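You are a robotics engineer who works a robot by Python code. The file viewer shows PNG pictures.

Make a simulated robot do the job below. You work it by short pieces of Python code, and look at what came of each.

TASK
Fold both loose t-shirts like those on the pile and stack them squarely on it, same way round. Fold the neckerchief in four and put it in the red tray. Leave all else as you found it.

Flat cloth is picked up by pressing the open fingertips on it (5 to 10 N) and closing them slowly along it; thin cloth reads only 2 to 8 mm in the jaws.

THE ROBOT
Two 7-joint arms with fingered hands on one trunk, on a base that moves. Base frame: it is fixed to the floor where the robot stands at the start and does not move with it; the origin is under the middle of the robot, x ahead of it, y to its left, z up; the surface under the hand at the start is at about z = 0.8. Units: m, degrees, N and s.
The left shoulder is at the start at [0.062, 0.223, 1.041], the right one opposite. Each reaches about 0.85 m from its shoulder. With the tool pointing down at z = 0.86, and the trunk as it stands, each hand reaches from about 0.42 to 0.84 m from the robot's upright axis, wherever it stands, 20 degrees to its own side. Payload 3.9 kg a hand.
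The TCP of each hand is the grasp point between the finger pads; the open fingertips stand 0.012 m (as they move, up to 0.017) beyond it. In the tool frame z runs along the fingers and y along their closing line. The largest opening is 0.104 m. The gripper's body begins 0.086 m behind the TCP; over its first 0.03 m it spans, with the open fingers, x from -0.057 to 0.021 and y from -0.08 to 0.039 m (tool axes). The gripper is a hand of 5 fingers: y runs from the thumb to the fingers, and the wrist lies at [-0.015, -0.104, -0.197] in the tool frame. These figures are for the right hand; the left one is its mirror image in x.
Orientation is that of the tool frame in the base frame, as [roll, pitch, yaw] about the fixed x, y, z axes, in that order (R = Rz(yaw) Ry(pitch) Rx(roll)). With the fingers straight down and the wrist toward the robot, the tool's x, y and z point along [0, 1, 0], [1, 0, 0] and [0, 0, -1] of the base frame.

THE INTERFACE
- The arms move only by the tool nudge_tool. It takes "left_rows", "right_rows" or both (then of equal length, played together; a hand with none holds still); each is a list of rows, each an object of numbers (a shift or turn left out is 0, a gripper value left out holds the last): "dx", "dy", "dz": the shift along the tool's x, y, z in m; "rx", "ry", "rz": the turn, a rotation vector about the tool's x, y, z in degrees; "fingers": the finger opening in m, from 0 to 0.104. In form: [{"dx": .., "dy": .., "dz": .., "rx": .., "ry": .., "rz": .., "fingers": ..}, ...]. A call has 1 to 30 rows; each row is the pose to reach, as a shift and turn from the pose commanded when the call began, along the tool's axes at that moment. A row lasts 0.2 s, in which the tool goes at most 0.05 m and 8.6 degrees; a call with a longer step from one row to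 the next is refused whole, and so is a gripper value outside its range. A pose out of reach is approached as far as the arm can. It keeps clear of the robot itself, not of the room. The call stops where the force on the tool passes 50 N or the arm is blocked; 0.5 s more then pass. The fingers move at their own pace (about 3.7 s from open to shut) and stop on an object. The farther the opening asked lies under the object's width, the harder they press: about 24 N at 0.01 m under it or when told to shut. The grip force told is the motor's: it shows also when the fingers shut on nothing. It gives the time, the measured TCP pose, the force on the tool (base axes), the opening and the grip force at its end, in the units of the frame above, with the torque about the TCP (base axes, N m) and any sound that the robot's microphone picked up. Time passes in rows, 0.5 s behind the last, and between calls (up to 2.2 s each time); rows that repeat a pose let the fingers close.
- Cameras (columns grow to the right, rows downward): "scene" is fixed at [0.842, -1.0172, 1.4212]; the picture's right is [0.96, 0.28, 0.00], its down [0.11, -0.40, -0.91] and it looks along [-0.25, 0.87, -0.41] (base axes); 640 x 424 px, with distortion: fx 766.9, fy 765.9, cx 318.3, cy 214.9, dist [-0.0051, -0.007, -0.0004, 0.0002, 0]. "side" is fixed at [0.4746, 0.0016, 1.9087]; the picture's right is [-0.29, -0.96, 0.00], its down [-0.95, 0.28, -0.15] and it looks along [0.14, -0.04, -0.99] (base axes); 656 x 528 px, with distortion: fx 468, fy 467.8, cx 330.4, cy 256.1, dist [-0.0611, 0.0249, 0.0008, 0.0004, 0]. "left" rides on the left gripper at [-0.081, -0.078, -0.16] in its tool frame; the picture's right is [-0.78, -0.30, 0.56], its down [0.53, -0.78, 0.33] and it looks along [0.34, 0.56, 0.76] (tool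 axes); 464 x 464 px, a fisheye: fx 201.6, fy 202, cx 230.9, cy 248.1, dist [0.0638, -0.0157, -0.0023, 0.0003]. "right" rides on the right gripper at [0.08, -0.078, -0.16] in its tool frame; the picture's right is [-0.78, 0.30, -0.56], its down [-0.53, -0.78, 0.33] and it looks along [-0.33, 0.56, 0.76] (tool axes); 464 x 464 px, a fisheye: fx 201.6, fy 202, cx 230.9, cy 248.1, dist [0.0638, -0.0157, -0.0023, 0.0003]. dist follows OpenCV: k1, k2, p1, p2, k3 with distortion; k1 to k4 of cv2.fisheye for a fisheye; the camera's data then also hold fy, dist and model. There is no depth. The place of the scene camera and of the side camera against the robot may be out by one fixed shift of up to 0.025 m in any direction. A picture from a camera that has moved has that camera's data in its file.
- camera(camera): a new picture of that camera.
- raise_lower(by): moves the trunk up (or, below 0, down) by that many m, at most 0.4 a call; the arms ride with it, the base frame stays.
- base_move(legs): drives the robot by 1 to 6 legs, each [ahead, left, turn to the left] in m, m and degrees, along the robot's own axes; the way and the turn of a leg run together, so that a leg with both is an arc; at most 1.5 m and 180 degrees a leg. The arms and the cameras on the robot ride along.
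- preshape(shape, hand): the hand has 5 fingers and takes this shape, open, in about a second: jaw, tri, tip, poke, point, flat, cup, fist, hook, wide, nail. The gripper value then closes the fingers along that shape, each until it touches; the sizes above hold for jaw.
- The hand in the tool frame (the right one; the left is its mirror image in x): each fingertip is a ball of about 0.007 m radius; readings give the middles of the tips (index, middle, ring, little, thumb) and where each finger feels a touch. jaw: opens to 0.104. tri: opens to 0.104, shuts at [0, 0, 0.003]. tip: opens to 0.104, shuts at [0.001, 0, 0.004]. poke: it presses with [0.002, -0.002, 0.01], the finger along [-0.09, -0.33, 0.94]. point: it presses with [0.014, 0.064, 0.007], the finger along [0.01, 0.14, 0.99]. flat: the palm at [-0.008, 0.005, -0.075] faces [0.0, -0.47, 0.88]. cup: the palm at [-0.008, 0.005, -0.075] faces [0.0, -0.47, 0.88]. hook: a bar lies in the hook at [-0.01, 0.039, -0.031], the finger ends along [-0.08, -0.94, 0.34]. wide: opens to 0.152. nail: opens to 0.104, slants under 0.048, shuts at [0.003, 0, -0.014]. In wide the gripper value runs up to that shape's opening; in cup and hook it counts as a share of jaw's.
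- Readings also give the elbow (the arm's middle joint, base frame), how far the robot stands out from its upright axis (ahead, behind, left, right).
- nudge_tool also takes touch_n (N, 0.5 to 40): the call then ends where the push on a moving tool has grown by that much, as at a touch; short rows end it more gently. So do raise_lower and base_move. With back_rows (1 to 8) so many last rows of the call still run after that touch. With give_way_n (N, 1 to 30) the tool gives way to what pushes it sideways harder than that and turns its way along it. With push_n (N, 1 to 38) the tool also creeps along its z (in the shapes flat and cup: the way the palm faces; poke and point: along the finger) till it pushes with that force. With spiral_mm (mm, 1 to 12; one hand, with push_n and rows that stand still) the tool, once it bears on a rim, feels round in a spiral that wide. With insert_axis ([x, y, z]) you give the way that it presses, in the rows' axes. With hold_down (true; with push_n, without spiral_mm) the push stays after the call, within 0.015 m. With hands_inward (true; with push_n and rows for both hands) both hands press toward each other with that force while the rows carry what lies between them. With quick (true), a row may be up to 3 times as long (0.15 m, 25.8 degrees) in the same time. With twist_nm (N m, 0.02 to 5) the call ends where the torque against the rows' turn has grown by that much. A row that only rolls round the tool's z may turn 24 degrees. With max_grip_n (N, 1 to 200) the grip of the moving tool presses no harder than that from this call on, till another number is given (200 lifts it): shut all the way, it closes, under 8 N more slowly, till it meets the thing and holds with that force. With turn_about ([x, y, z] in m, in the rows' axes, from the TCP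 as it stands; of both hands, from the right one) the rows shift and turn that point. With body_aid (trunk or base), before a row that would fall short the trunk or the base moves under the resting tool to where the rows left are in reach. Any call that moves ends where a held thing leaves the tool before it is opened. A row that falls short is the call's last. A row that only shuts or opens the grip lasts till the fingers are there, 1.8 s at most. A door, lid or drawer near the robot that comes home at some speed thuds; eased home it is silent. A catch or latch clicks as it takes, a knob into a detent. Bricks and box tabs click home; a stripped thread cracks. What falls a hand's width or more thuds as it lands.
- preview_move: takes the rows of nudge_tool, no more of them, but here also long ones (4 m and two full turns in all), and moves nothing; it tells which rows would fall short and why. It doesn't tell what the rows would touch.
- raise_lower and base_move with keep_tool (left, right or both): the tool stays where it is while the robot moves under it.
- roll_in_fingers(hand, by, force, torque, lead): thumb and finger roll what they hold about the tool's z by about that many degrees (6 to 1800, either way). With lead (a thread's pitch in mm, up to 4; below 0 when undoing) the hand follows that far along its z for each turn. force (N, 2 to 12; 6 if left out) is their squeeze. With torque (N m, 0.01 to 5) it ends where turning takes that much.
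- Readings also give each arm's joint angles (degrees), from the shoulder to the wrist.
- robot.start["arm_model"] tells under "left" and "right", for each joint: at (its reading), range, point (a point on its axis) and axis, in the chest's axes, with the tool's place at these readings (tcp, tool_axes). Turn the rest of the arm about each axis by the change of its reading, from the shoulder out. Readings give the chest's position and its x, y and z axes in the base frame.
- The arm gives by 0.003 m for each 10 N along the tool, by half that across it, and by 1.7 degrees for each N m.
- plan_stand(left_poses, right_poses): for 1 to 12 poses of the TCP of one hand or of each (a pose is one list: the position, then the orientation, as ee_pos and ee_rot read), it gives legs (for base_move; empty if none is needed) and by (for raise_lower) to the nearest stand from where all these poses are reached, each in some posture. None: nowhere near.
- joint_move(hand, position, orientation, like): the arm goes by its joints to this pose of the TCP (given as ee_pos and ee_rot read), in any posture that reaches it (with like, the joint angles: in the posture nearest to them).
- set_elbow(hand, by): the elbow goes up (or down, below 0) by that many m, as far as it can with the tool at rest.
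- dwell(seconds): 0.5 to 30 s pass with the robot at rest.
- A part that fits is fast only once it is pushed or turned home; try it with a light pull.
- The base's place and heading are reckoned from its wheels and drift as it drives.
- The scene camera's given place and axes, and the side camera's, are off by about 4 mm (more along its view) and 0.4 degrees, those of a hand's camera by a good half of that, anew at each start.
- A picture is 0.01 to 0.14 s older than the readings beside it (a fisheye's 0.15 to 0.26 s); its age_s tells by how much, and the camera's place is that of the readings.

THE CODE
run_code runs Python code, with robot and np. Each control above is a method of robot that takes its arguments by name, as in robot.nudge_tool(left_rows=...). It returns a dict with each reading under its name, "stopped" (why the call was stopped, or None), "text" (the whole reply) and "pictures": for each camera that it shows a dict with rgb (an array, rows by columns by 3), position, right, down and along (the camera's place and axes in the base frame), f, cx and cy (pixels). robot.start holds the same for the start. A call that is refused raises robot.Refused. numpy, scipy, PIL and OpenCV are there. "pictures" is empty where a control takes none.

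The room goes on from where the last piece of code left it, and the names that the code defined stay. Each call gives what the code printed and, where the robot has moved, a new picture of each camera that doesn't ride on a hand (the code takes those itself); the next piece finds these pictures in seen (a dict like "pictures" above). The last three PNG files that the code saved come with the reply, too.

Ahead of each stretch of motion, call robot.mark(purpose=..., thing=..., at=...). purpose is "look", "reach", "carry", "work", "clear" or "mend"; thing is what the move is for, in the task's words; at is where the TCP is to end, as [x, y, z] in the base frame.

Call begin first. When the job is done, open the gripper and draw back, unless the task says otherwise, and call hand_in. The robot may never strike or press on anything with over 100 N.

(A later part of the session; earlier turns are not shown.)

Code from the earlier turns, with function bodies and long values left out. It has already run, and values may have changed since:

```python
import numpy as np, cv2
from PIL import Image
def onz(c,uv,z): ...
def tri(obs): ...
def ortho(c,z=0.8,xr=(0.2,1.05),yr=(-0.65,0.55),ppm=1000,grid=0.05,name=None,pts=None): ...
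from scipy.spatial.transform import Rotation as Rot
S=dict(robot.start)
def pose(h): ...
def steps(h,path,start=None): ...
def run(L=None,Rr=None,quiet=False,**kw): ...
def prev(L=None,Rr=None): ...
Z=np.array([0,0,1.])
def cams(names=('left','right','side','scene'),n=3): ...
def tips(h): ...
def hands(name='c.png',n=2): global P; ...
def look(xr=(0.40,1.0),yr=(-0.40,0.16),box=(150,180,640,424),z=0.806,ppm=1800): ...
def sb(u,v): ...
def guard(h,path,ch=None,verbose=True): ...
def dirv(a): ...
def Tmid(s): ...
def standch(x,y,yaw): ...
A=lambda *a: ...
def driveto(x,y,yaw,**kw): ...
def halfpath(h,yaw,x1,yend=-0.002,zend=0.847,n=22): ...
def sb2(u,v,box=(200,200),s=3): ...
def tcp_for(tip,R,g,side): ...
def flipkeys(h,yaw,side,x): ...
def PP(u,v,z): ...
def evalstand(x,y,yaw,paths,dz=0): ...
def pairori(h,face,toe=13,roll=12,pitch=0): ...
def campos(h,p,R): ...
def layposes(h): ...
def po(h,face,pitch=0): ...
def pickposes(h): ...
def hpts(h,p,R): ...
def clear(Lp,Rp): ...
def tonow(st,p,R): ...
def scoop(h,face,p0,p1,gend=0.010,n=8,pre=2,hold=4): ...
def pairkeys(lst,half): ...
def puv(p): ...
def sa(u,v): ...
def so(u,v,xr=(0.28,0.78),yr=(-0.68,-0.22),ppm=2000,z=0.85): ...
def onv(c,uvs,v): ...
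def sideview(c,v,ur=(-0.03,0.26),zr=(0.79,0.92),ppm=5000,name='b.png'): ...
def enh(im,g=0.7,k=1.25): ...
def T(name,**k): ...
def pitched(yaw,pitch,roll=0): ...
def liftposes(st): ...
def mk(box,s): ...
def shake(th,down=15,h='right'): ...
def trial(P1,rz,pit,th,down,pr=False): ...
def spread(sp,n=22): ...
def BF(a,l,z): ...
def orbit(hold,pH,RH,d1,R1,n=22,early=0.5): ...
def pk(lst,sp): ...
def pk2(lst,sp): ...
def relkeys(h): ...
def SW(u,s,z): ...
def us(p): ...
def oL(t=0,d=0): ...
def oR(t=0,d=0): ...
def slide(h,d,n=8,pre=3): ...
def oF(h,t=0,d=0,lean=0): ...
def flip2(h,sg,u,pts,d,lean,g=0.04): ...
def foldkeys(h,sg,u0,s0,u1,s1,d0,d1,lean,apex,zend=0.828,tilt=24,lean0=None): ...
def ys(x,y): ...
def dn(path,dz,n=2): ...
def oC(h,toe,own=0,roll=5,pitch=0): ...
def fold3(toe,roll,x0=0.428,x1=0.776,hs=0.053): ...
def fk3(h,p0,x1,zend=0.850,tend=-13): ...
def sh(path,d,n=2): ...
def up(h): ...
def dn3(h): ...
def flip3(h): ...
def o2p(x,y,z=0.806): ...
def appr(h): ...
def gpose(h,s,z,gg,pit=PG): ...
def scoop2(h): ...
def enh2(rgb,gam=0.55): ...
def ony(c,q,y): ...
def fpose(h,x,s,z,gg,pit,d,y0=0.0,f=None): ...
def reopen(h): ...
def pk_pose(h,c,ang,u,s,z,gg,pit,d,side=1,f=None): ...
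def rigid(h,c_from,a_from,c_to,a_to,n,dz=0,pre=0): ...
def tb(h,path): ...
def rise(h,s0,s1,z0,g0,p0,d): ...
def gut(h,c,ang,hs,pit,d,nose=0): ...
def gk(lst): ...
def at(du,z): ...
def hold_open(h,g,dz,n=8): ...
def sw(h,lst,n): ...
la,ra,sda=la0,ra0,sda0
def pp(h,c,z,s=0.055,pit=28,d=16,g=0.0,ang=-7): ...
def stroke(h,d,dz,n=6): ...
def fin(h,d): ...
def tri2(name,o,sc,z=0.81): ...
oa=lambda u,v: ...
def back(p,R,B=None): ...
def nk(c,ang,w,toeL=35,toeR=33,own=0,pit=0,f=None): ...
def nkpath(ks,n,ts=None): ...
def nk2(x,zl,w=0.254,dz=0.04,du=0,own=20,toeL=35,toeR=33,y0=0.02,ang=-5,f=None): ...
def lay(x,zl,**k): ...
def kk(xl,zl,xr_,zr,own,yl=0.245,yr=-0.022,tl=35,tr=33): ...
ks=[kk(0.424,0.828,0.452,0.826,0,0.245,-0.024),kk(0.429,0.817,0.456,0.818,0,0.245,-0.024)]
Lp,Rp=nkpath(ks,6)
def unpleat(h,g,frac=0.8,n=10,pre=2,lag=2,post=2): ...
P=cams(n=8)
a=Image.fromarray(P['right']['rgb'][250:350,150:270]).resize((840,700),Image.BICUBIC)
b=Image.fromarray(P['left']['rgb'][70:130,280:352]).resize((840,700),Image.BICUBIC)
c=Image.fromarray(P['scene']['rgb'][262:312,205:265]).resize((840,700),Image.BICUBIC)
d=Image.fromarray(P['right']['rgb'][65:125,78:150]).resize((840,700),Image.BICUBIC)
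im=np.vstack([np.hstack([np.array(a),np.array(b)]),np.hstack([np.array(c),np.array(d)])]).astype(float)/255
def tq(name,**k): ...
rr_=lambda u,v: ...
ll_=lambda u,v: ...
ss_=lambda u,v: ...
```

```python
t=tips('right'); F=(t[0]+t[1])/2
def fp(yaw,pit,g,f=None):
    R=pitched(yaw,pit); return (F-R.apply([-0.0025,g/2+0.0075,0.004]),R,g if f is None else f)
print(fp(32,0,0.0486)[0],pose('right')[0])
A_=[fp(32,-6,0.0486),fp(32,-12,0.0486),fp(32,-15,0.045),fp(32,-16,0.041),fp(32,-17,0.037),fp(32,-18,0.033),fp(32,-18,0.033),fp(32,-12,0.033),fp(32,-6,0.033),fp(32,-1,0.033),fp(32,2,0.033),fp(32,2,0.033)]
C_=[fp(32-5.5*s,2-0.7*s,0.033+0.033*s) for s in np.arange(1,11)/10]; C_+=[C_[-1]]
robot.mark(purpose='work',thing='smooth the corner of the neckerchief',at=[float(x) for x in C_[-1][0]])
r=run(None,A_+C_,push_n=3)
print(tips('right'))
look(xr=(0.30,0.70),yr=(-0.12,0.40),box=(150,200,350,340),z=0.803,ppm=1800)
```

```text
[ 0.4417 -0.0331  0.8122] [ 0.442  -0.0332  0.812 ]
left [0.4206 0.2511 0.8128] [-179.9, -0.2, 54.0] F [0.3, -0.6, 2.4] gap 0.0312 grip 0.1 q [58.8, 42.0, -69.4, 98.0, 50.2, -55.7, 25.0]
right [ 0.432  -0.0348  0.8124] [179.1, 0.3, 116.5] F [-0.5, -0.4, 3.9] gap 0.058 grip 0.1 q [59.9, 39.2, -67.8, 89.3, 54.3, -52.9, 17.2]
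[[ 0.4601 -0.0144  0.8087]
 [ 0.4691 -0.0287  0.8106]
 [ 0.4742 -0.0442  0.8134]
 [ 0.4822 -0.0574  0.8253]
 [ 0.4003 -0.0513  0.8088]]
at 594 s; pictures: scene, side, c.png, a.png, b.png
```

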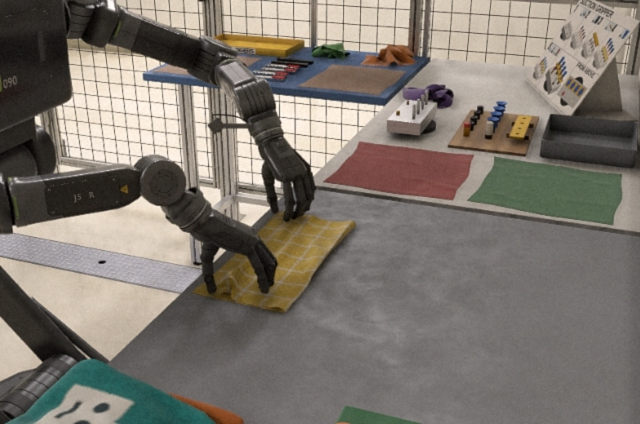

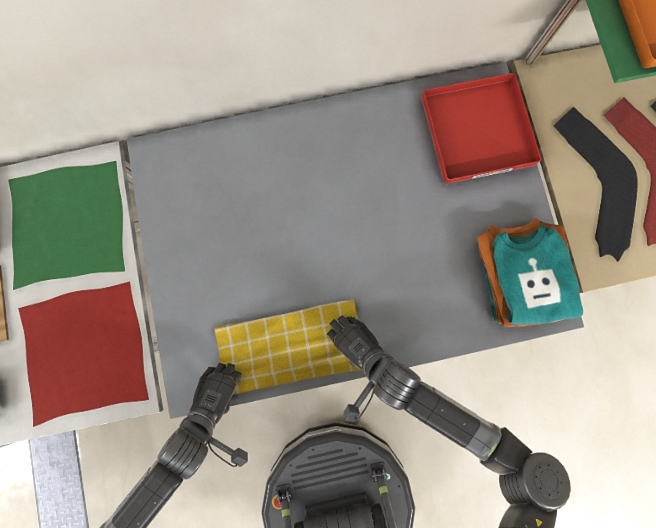

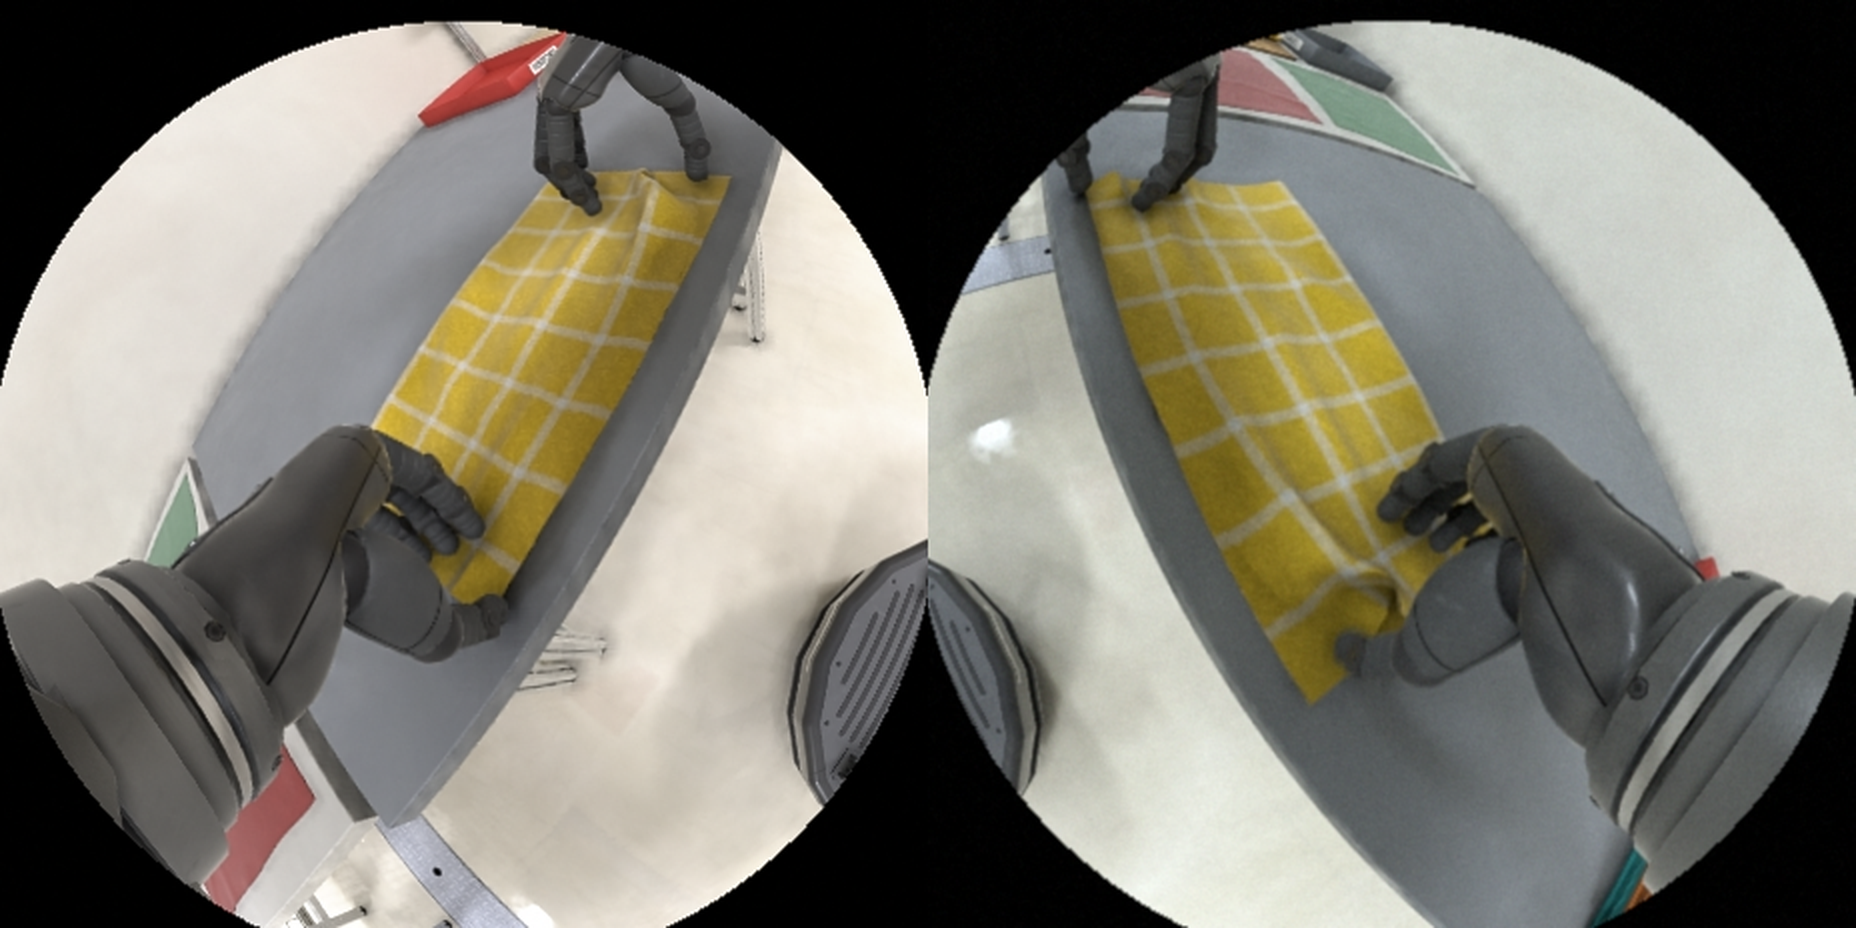

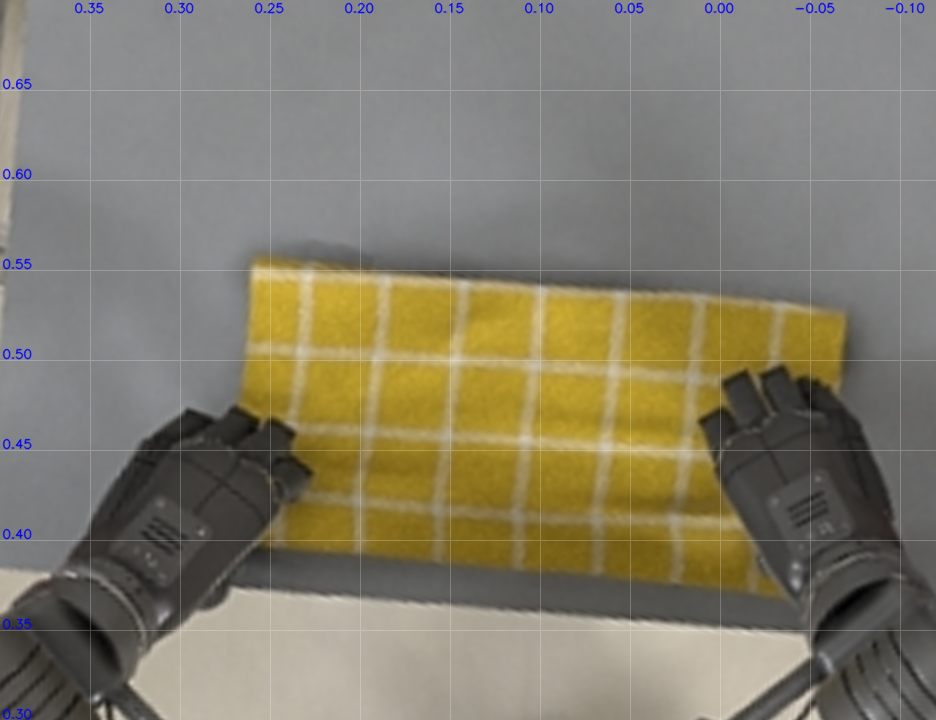

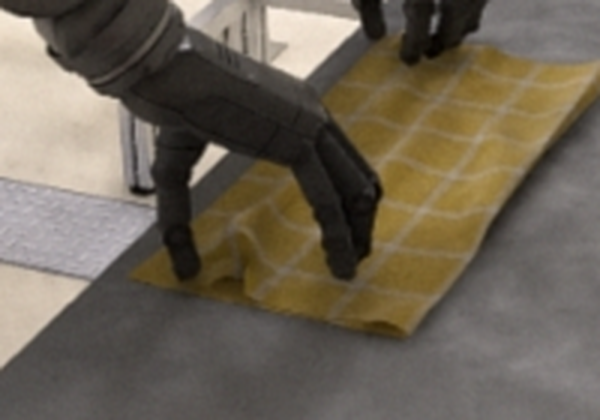

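```python
P=cams(n=8)
a=Image.fromarray(P['right']['rgb'][255:355,140:260]).resize((840,700),Image.BICUBIC)
b=Image.fromarray(P['left']['rgb'][70:130,295:367]).resize((840,700),Image.BICUBIC)
c=Image.fromarray(P['scene']['rgb'][262:312,188:248]).resize((840,700),Image.BICUBIC)
d=Image.fromarray(P['right']['rgb'][65:125,68:140]).resize((840,700),Image.BICUBIC)
im=np.vstack([np.hstack([np.array(a),np.array(b)]),np.hstack([np.array(c),np.array(d)])]).astype(float)/255
Image.fromarray((np.clip(im*1.15,0,1)**0.8*255).astype(np.uint8)).save('y.png')
```

```text
at 594 s; pictures: y.png
```

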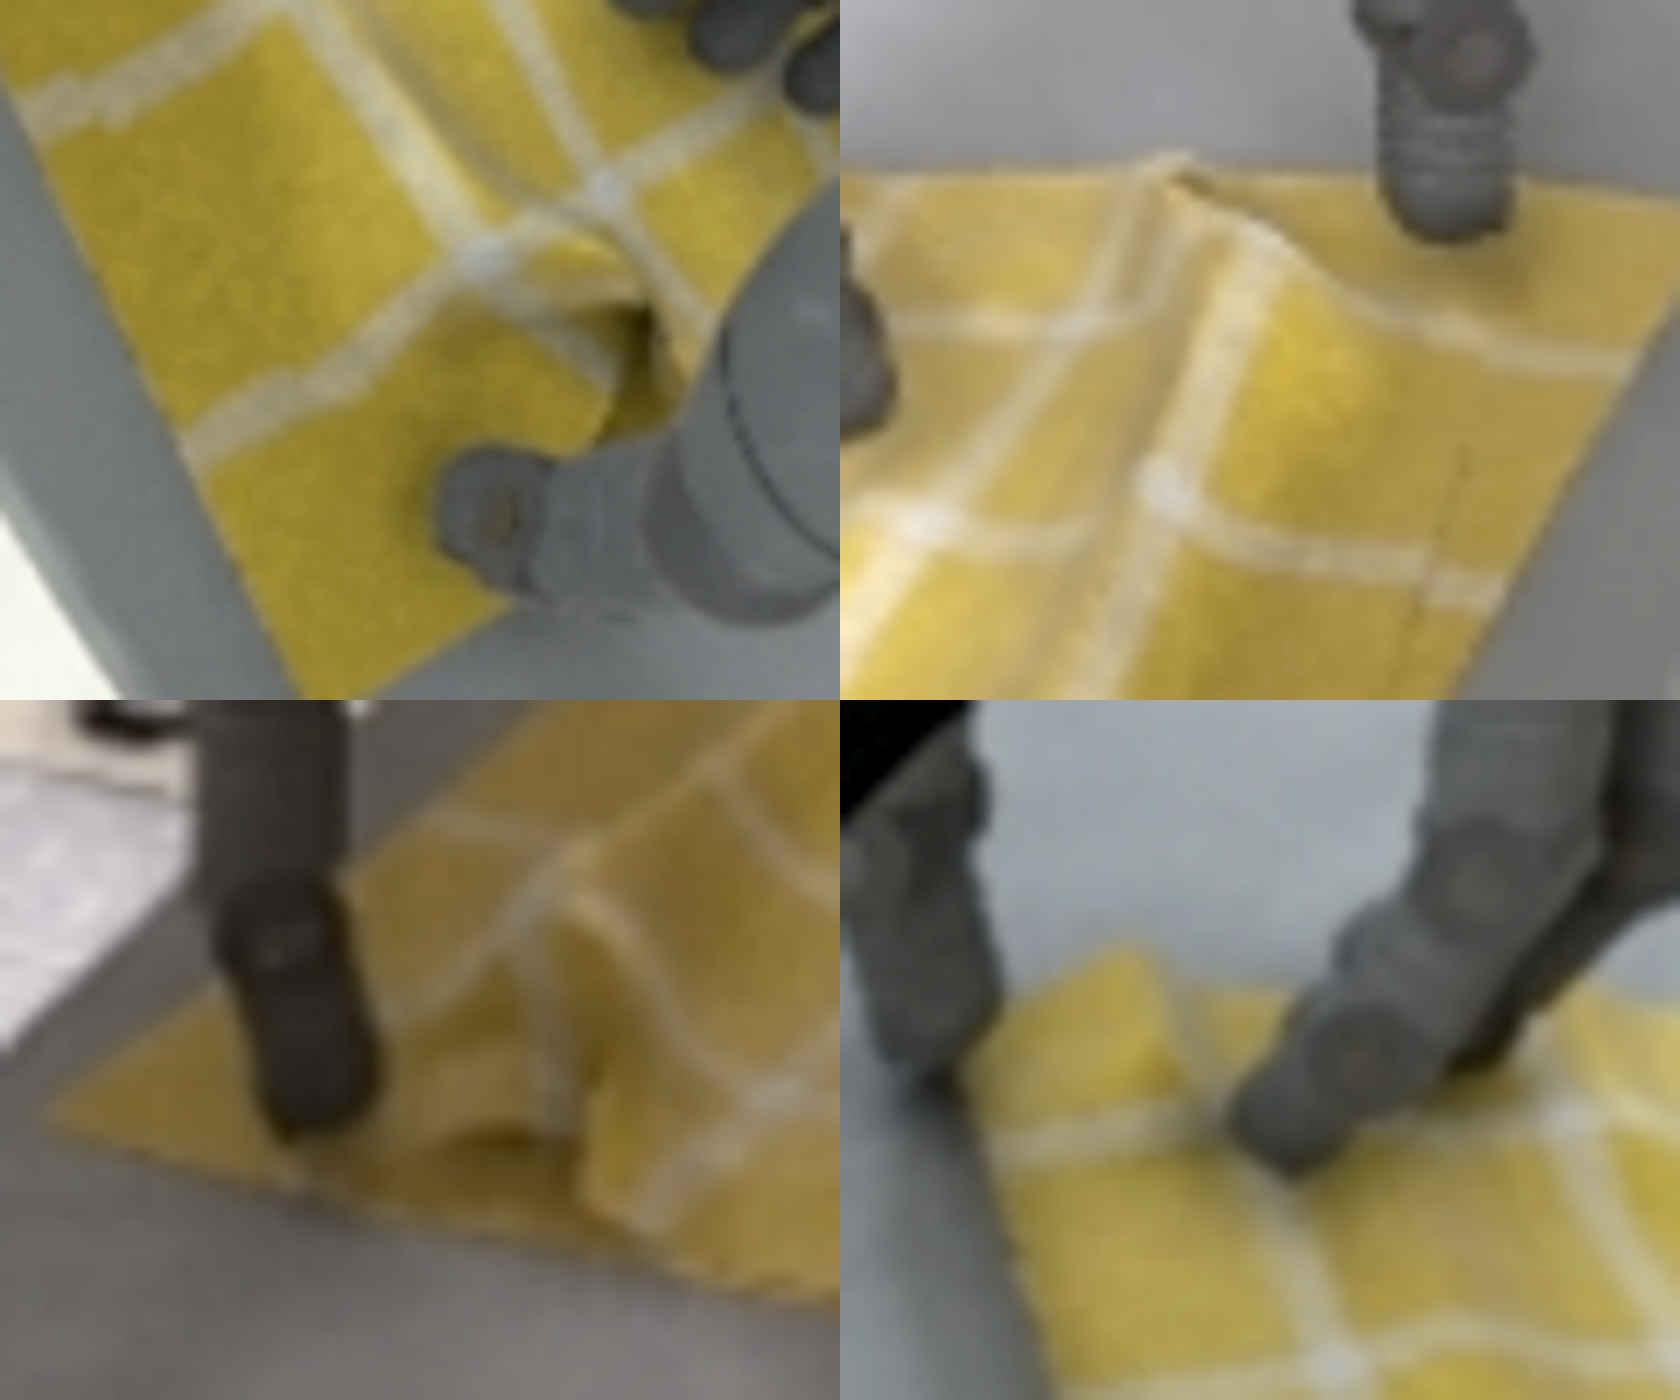

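```python
def pr2(c,face,w,toe,roll,own=0,pit=0,f=None):
    out={}
    for h,s in(('left',1),('right',-1)):
        R=pitched(face-s*toe,own)
        R=Rot.from_rotvec(np.radians(-s*roll)*dirv(face))*R
        R=Rot.from_rotvec(np.radians(-pit)*dirv(face+90))*R
        out[h]=(np.asarray(c,float)+dirv(face+90)*s*w/2,R,f)
    return out
cM=A(0.465,0.095,0.813)
for toe,roll in[(8,19),(10,17),(12,16),(15,14),(5,22)]:
    k=pr2(cM,85,0.106,toe,roll,2)
    tp=k['left'][0]+k['left'][1].apply([[-0.006,0.032,0.0035],[0.011,0.032,0.004],[0,-0.033,0.0025]])
    print(toe,roll,clear([k['left']],[k['right']]),np.round(tp[:,2],4))
ks=[pr2(cM+Z*0.12,85,0.14,10,18,2),pr2(cM,85,0.106,10,18,2),pr2(cM+Z*0.2,85,0.106,10,18,10)]
for B in [(0.06,-0.244,55),(0.08,-0.26,50),(0.10,-0.28,55),(0.10,-0.28,62),(0.04,-0.22,48)]:
    print(B,evalstand(*B,{h:[k[h] for k in ks] for h in('left','right')}))
```

```text
8 19 [0.031] [0.8141 0.8082 0.8081]
10 17 [0.025] [0.8141 0.8087 0.8078]
12 16 [0.026] [0.8142 0.8091 0.8076]
15 14 [0.024] [0.8141 0.8096 0.8074]
5 22 [0.039] [0.8141 0.8073 0.8085]
(0.06, -0.244, 55) {'left': (array([ 95,  24,  74,  39, 145,   3,  70]), np.float64(0.0), np.float64(0.94)), 'right': (array([102,  68,  87,  49,  69,  54, 156]), np.float64(0.0), np.float64(1.01))}
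(0.08, -0.26, 50) {'left': (array([ 89,  35,  71,  32, 136,   3,  61]), np.float64(0.0), np.float64(0.93)), 'right': (array([ 99,  58,  86,  54,  73,  53, 157]), np.float64(0.0), np.float64(1.0))}
(0.1, -0.28, 55) {'left': (array([ 98,  32,  76,  33, 145,   3,  74]), np.float64(0.0), np.float64(0.94)), 'right': (array([100,  62,  85,  49,  75,  55, 164]), np.float64(0.0), np.float64(1.01))}
(0.1, -0.28, 62) {'left': (array([100,  24,  73,  38, 147,   7,  77]), np.float64(0.0), np.float64(0.94)), 'right': (array([104,  73,  87,  42,  74,  58, 161]), np.float64(0.0), np.float64(1.02))}
(0.04, -0.22, 48) {'left': (array([ 84,  28,  66,  38, 132,   3,  55]), np.float64(0.0), np.float64(0.93)), 'right': (array([ 99,  61,  86,  56,  67,  51, 148]), np.float64(0.0), np.float64(1.01))}
at 594 s; pictures: none, as the robot has not moved
```

```python
res=[]
ks=[pr2(cM+Z*0.12,85,0.14,14,14,2),pr2(cM,85,0.104,14,15,1.5),pr2(cM+Z*0.2,85,0.104,14,15,10)]
q_save={h:S[h+'_joint angles'] for h in('left','right')}
def evalrel(x,y,yaw,ks):
    # start from the present joints at the new stand
    return evalstand(x,y,yaw,{h:[k[h] for k in ks] for h in('left','right')})
for x,y in [(0.06,-0.25),(0.10,-0.29),(0.14,-0.26),(0.02,-0.30),(0.06,-0.34)]:
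    for b_ in (55,65,75,85):
        e=evalrel(x,y,b_,ks)
        print(x,y,b_,'leg %.2f'%np.hypot(x-0.345,y+0.53),{h:(int(v[0].min()),int(v[0][5]),float(v[1]),float(v[2])) for h,v in e.items()})
```

```text
0.06 -0.25 55 leg 0.40 {'left': (4, 4, 0.0, 0.95), 'right': (51, 54, 0.0, 1.02)}
0.06 -0.25 65 leg 0.40 {'left': (10, 10, 0.0, 0.96), 'right': (42, 59, 0.0, 1.04)}
0.06 -0.25 75 leg 0.40 {'left': (5, 17, 0.0, 0.97), 'right': (34, 69, 0.0, 1.09)}
0.06 -0.25 85 leg 0.40 {'left': (3, 34, 0.029, 1.03), 'right': (28, 82, 0.0, 1.16)}
0.1 -0.29 55 leg 0.34 {'left': (6, 6, 0.0, 0.95), 'right': (51, 55, 0.0, 1.01)}
0.1 -0.29 65 leg 0.34 {'left': (11, 11, 0.0, 0.95), 'right': (42, 59, 0.0, 1.03)}
0.1 -0.29 75 leg 0.34 {'left': (13, 18, 0.0, 0.96), 'right': (33, 66, 0.0, 1.07)}
0.1 -0.29 85 leg 0.34 {'left': (5, 25, 0.0, 0.98), 'right': (26, 79, 0.0, 1.13)}
0.14 -0.26 55 leg 0.34 {'left': (3, 3, 0.0, 0.93), 'right': (39, 56, 0.0, 1.01)}
0.14 -0.26 65 leg 0.34 {'left': (5, 5, 0.0, 0.94), 'right': (30, 61, 0.0, 1.03)}
0.14 -0.26 75 leg 0.34 {'left': (10, 10, 0.0, 0.94), 'right': (22, 70, 0.0, 1.08)}
0.14 -0.26 85 leg 0.34 {'left': (9, 16, 0.0, 0.95), 'right': (16, 84, 0.0, 1.14)}
0.02 -0.3 55 leg 0.40 {'left': (14, 14, 0.0, 0.97), 'right': (50, 50, 0.0, 1.02)}
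0.02 -0.3 65 leg 0.40 {'left': (12, 21, 0.0, 0.98), 'right': (54, 54, 0.0, 1.03)}
0.02 -0.3 75 leg 0.40 {'left': (3, 32, 0.002, 1.03), 'right': (49, 61, 0.0, 1.06)}
0.02 -0.3 85 leg 0.40 {'left': (3, 44, 0.086, 1.0), 'right': (39, 73, 0.0, 1.13)}
0.06 -0.34 55 leg 0.34 {'left': (16, 16, 0.0, 0.97), 'right': (50, 52, 0.0, 1.02)}
0.06 -0.34 65 leg 0.34 {'left': (20, 22, 0.0, 0.98), 'right': (55, 55, 0.0, 1.02)}
0.06 -0.34 75 leg 0.34 {'left': (9, 29, 0.0, 0.99), 'right': (49, 60, 0.0, 1.04)}
0.06 -0.34 85 leg 0.34 {'left': (3, 42, 0.032, 1.04), 'right': (41, 70, 0.0, 1.1)}
at 594 s; pictures: none, as the robot has not moved
```

```python
B3=(0.06,-0.34,65)
k=pr2(cM+Z*0.125-dirv(85)*0.02,85,0.15,16,12,2,f=0.05)
kb={h:(*back(k[h][0],k[h][1],B3),0.05) for h in k}
up={h:(pose(h)[0]+Z*0.035,pose(h)[1],None) for h in k}
Lp,Rp=nkpath([up,kb],18,ts=[0,0.18,1])
print(clear(Lp,Rp).min(),steps('left',Lp),steps('right',Rp)); guard('left',Lp); guard('right',Rp); rr=prev(Lp,Rp)
if 'every row' in rr['text']:
    robot.mark(purpose='reach',thing='middle of the half-folded neckerchief',at=[float(x) for x in k['right'][0]])
    r=run(Lp,Rp); print(S['left_elbow'],S['right_elbow'])
    look(xr=(0.30,0.70),yr=(-0.12,0.40),box=(150,140,400,340),z=0.803,ppm=1800)
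```

```text
0.06 [np.float64(0.03168266879720414), np.float64(3.0948583301212973)] [np.float64(0.014814766322126749), np.float64(1.105580849415182)]
left margins [101  24  78  38 111  24  91] elbow z>=1.02 wrist z>=1.01 err 0.000 end q [ 69   1 -69  89  24 -91  81]
right margins [104  62  79  52  72  54 155] elbow z>=1.02 wrist z>=1.01 err 0.000 end q [ 66  51 -55  81  92 -61 -13]
every row is in reach
left fingertips at the last pose, as now bent (base frame): [[0.416, -0.008, 0.937], [0.417, 0.009, 0.934], [0.418, 0.026, 0.934], [0.418, 0.044, 0.942], [0.372, -0.002, 0.932]]
right fingertips at the last pose, as now bent (base frame): [[0.465, -0.12, 0.936], [0.473, -0.134, 0.933], [0.483, -0.149, 0.933], [0.491, -0.163, 0.942], [0.396, -0.167, 0.928]]
left [ 0.3942 -0.0011  0.9368] [174.9, 11.7, 88.7] F [0.2, -0.1, -0.1] gap 0.0486 grip 0.0 q [68.7, 1.4, -68.7, 90.1, 23.8, -91.1, 80.7]
right [ 0.4328 -0.146   0.935 ] [174.4, -11.9, 121.6] F [-0.2, 0.2, 0.2] gap 0.0491 grip 0.0 q [64.8, 51.3, -53.1, 81.6, 91.1, -61.7, -12.6]
[0.228, 0.343, 1.029] [0.064, -0.326, 1.066]
at 599 s; pictures: scene, side, c.png, a.png, b.png
```

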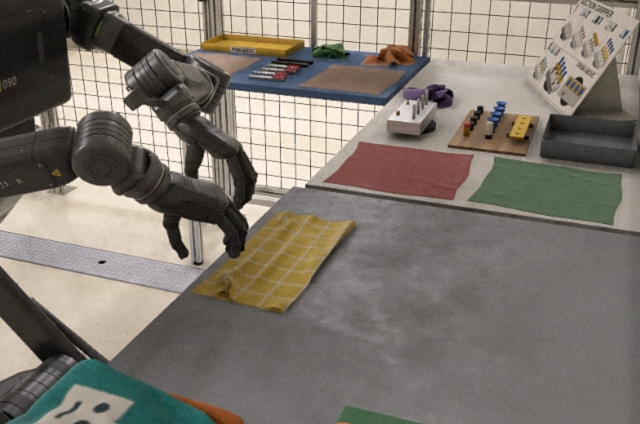

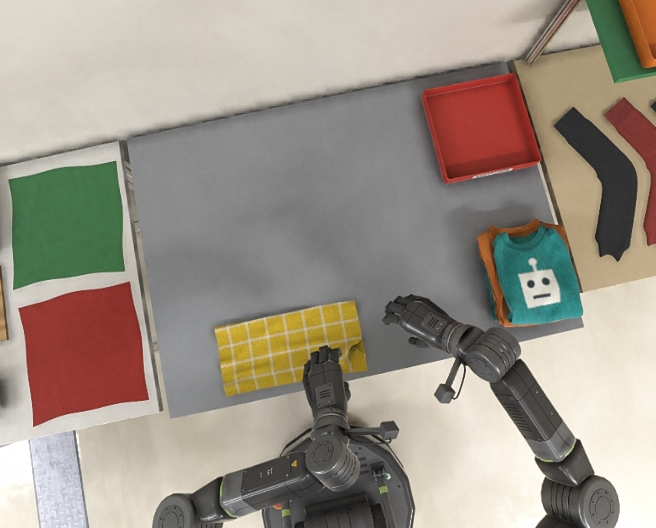

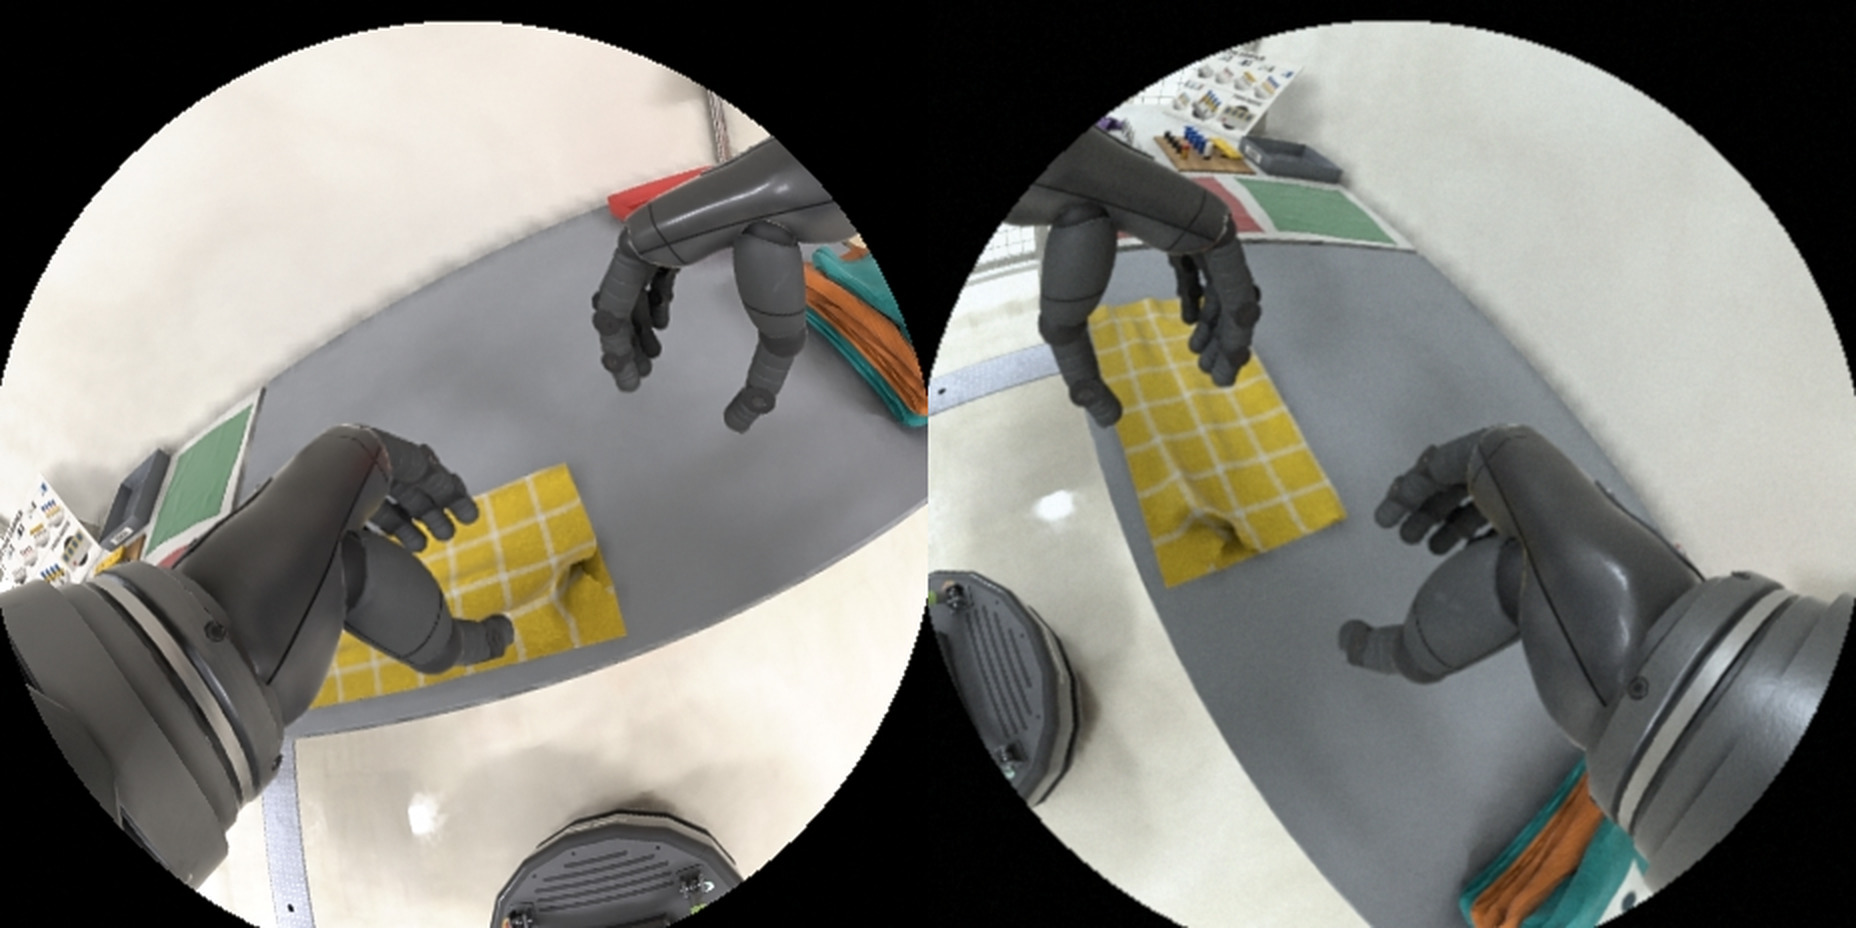

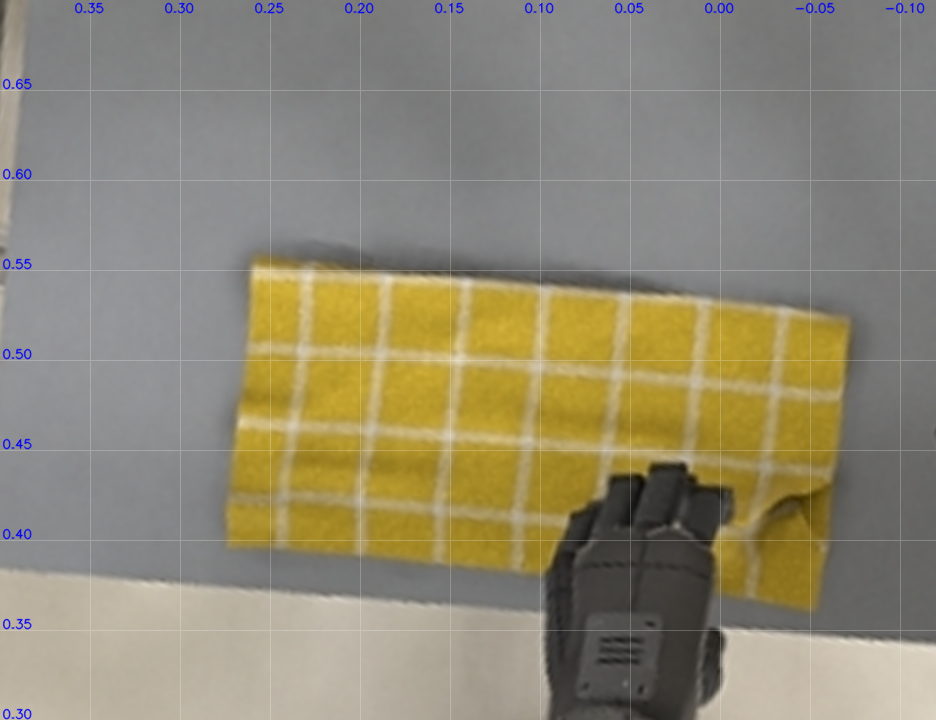

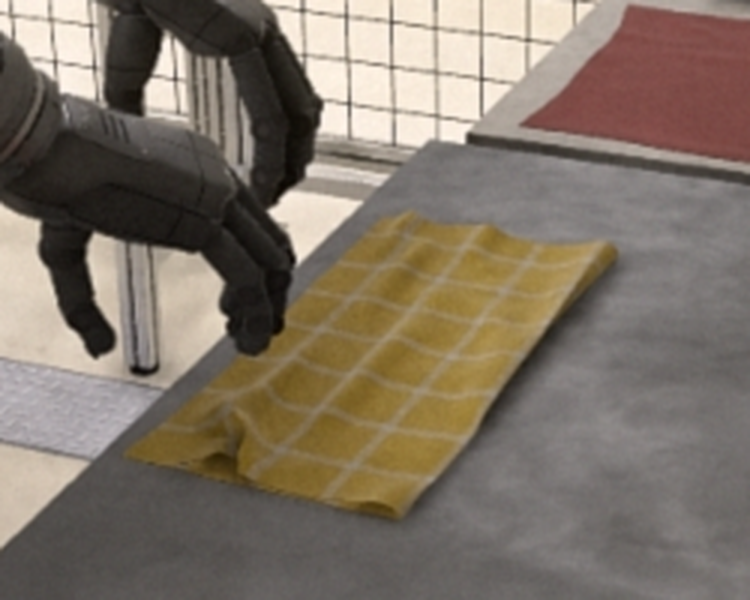

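```python
r=driveto(*B3)
look(xr=(0.30,0.70),yr=(-0.12,0.40),box=(0,0,420,424),z=0.803,ppm=1800)
a=ortho(P['left'],z=0.805,xr=(0.33,0.60),yr=(-0.12,0.32),ppm=2000,grid=0.05)
b=ortho(P['right'],z=0.805,xr=(0.33,0.60),yr=(-0.12,0.32),ppm=2000,grid=0.05)
Image.fromarray(np.hstack([a,b])).save('z.png')
```

```text
left [0.394  0.0718 0.9369] [174.9, 11.7, 156.7] F [0.2, -0.1, 0.2] gap 0.0486 grip 0.0 q [68.7, 1.3, -68.7, 90.0, 23.8, -91.1, 80.6]
right [0.5432 0.0537 0.935 ] [174.4, -11.9, -170.4] F [-0.1, -0.3, 0.1] gap 0.0491 grip 0.1 q [64.8, 51.2, -53.1, 81.4, 91.1, -61.7, -12.7]
base [0.0518, -0.3451, 62.9] elbows [0.013, 0.047, 1.029] [0.571, -0.356, 1.066]
at 603 s; pictures: scene, side, a.png, b.png, z.png
```

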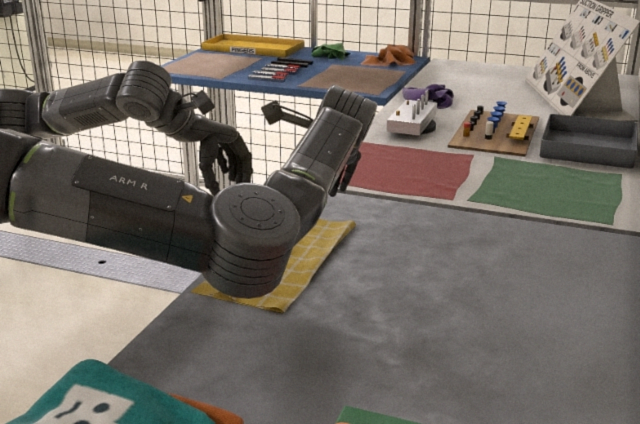

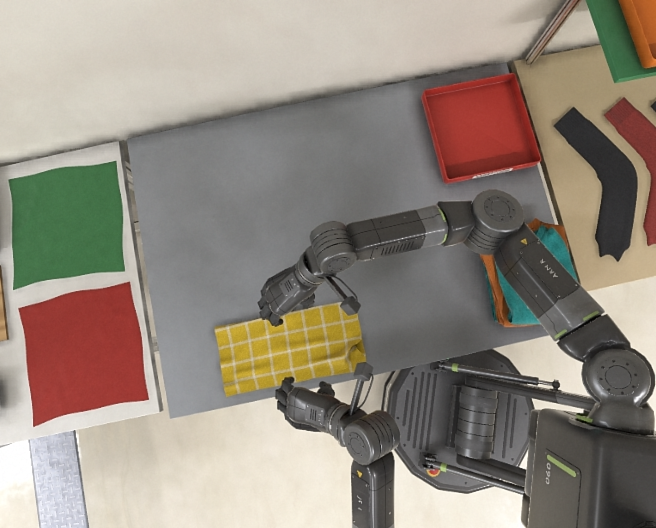

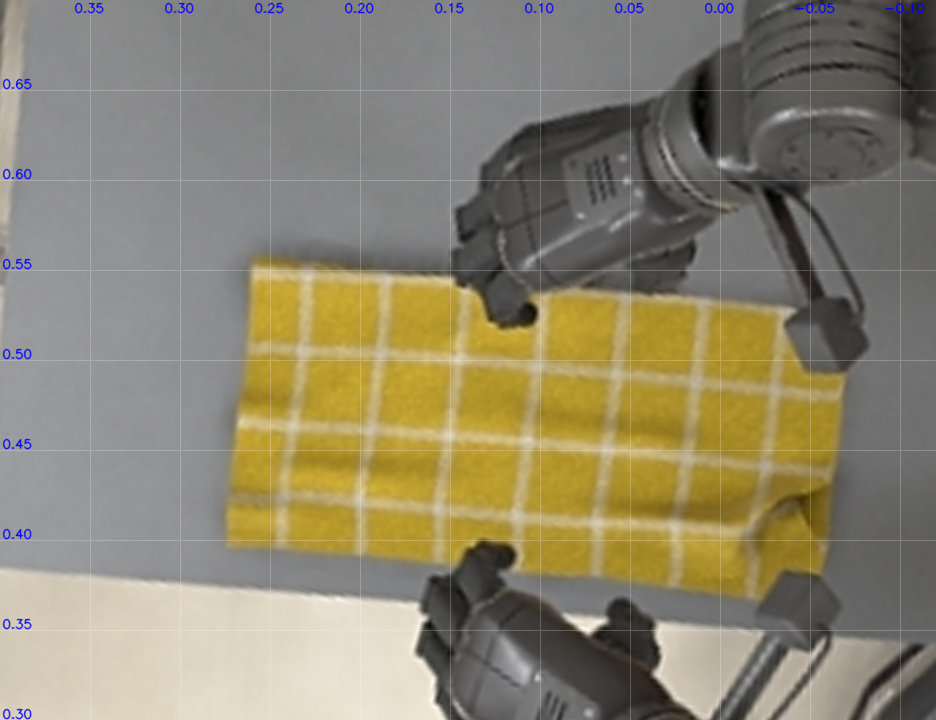

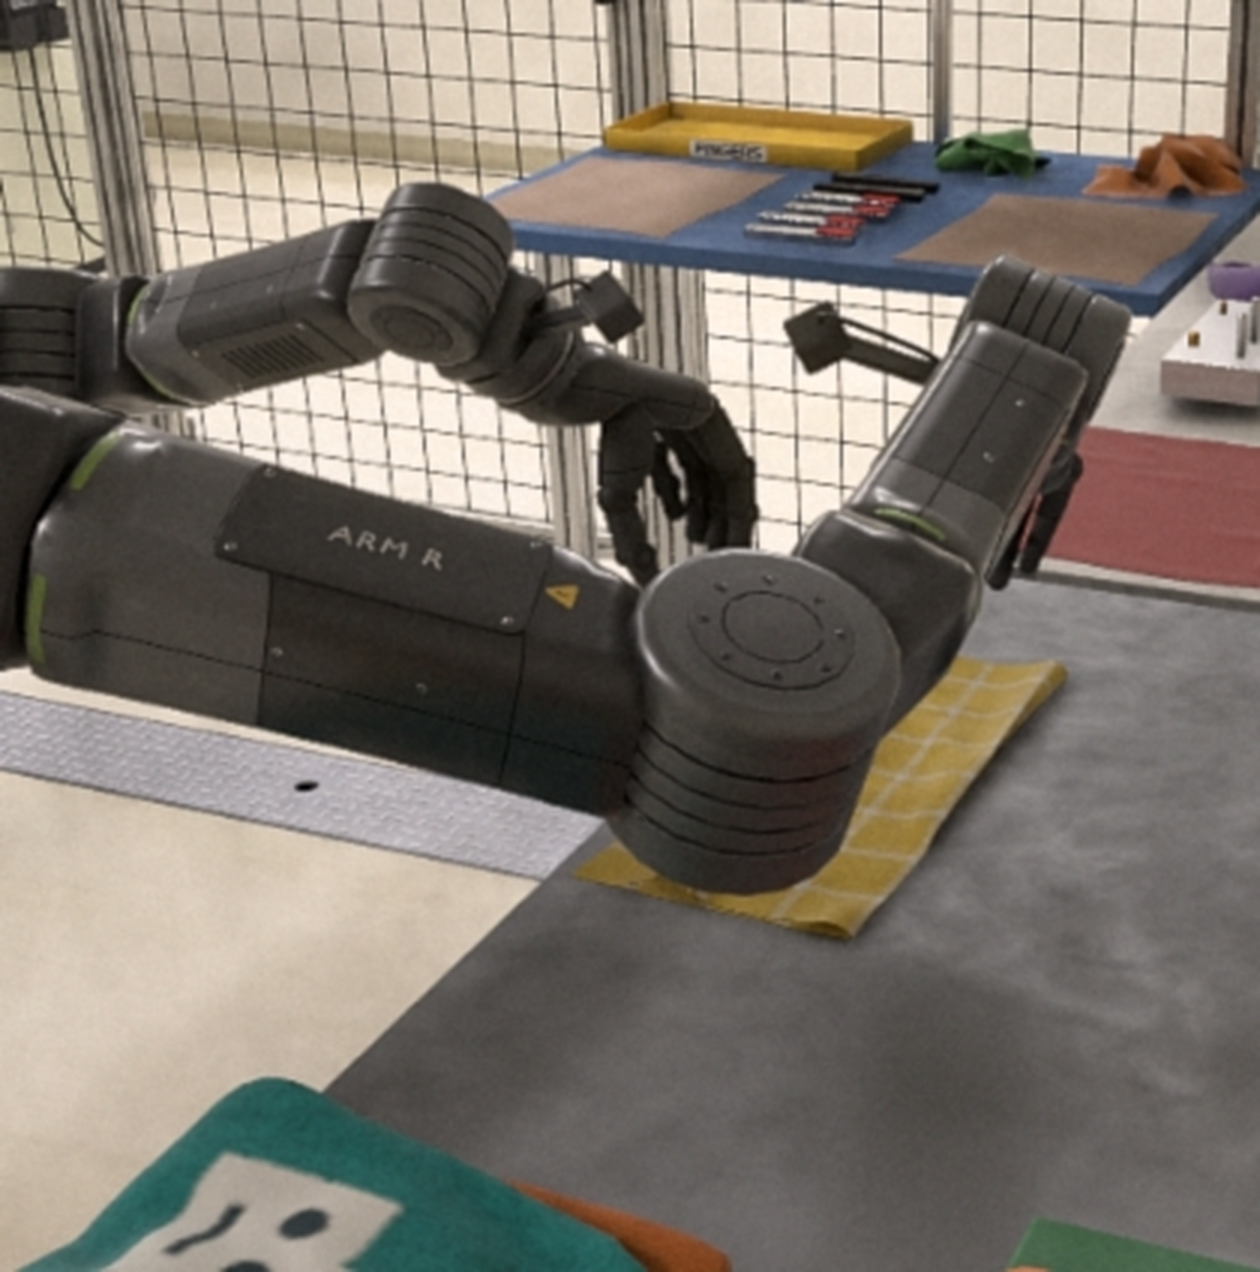

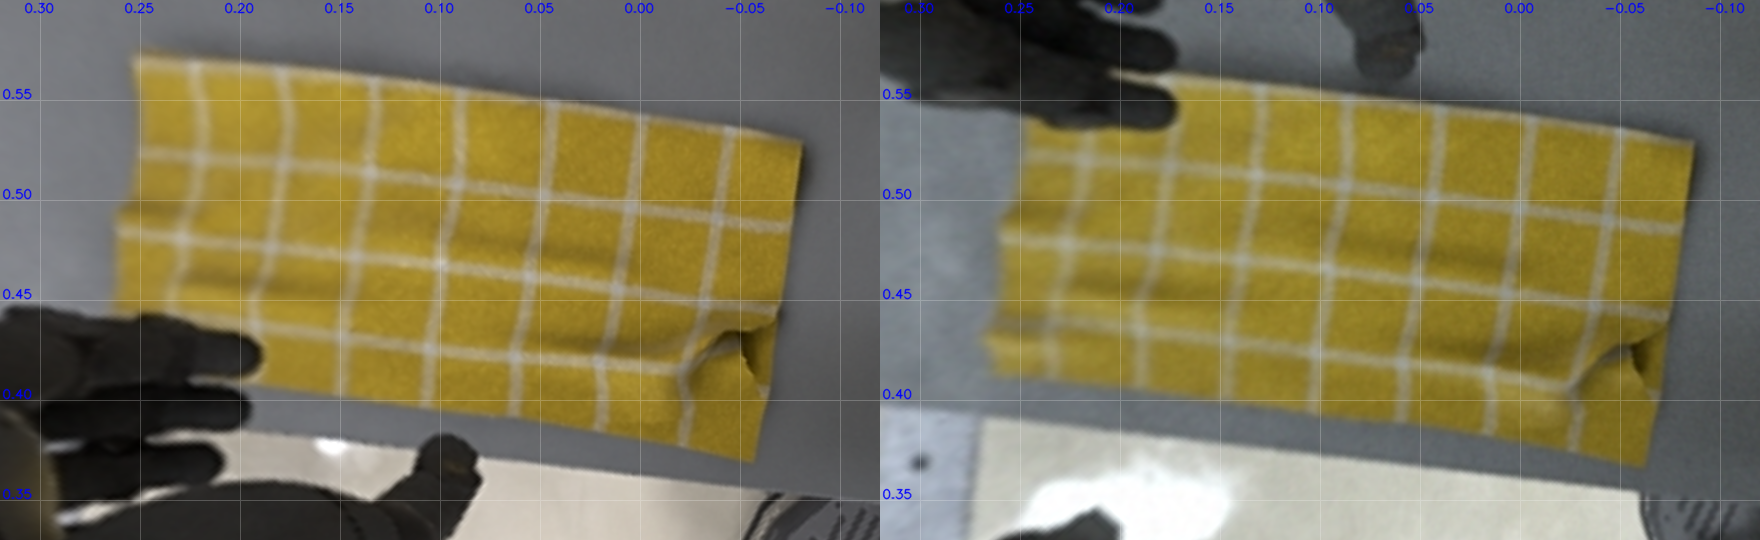

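```python
cM=A(0.474,0.089,0)
ks=[pr2(cM+Z*0.87,83,0.112,14,14,1.5),pr2(cM+Z*0.828,83,0.103,13,15,1.5)]
Lp,Rp=nkpath(ks,10)
print(clear(Lp,Rp),steps('left',Lp)); guard('left',Lp); guard('right',Rp); rr=prev(Lp,Rp)
if 'every row' in rr['text']:
    robot.mark(purpose='reach',thing='middle of the half-folded neckerchief',at=[float(x) for x in Rp[-1][0]])
    r=run(Lp,Rp); print(S['left_elbow'],S['right_elbow']); print(tips('left'),tips('right'))
    hands()
    a=ortho(P['left'],z=0.805,xr=(0.36,0.60),yr=(-0.12,0.22),ppm=2600,grid=0.05,pts=list(tips('left'))+list(tips('right')))
    b=ortho(P['right'],z=0.805,xr=(0.36,0.60),yr=(-0.12,0.22),ppm=2600,grid=0.05,pts=list(tips('left'))+list(tips('right')))
    Image.fromarray(np.hstack([a,b])).save('z.png')
```

```text
[0.059 0.052 0.044 0.037 0.031 0.027 0.024 0.021 0.02  0.02 ] [np.float64(0.014957578049181542), np.float64(0.5039182512359635)]
left margins [102  21  74  55 141  25  87] elbow z>=0.99 wrist z>=1.01 err 0.000 end q [ 61  -2 -73  74  16 -74  85]
right margins [105  66  91  64  73  54 156] elbow z>=1.02 wrist z>=1.01 err 0.000 end q [ 57  43 -56  71  88 -52 -16]
every row is in reach
left fingertips at the last pose, as now bent (base frame): [[0.44, 0.123, 0.829], [0.424, 0.129, 0.824], [0.408, 0.135, 0.824], [0.392, 0.142, 0.832], [0.413, 0.064, 0.823]]
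right fingertips at the last pose, as now bent (base frame): [[0.515, 0.114, 0.829], [0.532, 0.116, 0.824], [0.549, 0.119, 0.824], [0.565, 0.12, 0.832], [0.527, 0.05, 0.823]]
left [0.4224 0.0951 0.8282] [175.0, 14.3, 159.7] F [0.3, -0.2, -0.1] gap 0.0486 grip 0.0 q [60.9, -1.7, -73.5, 74.2, 15.5, -74.5, 85.0]
right [0.5248 0.0824 0.8282] [175.0, -14.7, -173.6] F [-0.2, -0.2, 0.4] gap 0.0491 grip 0.0 q [56.8, 43.1, -54.7, 71.9, 87.8, -52.1, -15.7]
[0.019, 0.019, 0.988] [0.547, -0.33, 1.018]
[[0.44   0.1229 0.829 ]
 [0.4236 0.1297 0.8242]
 [0.4073 0.1353 0.8239]
 [0.3914 0.1421 0.8321]
 [0.4129 0.064  0.8222]] [[0.5153 0.1135 0.828 ]
 [0.5311 0.1155 0.8241]
 [0.5489 0.1182 0.8244]
 [0.5652 0.1201 0.8318]
 [0.5269 0.0493 0.8225]]
at 605 s; pictures: scene, side, c.png, z.png
```

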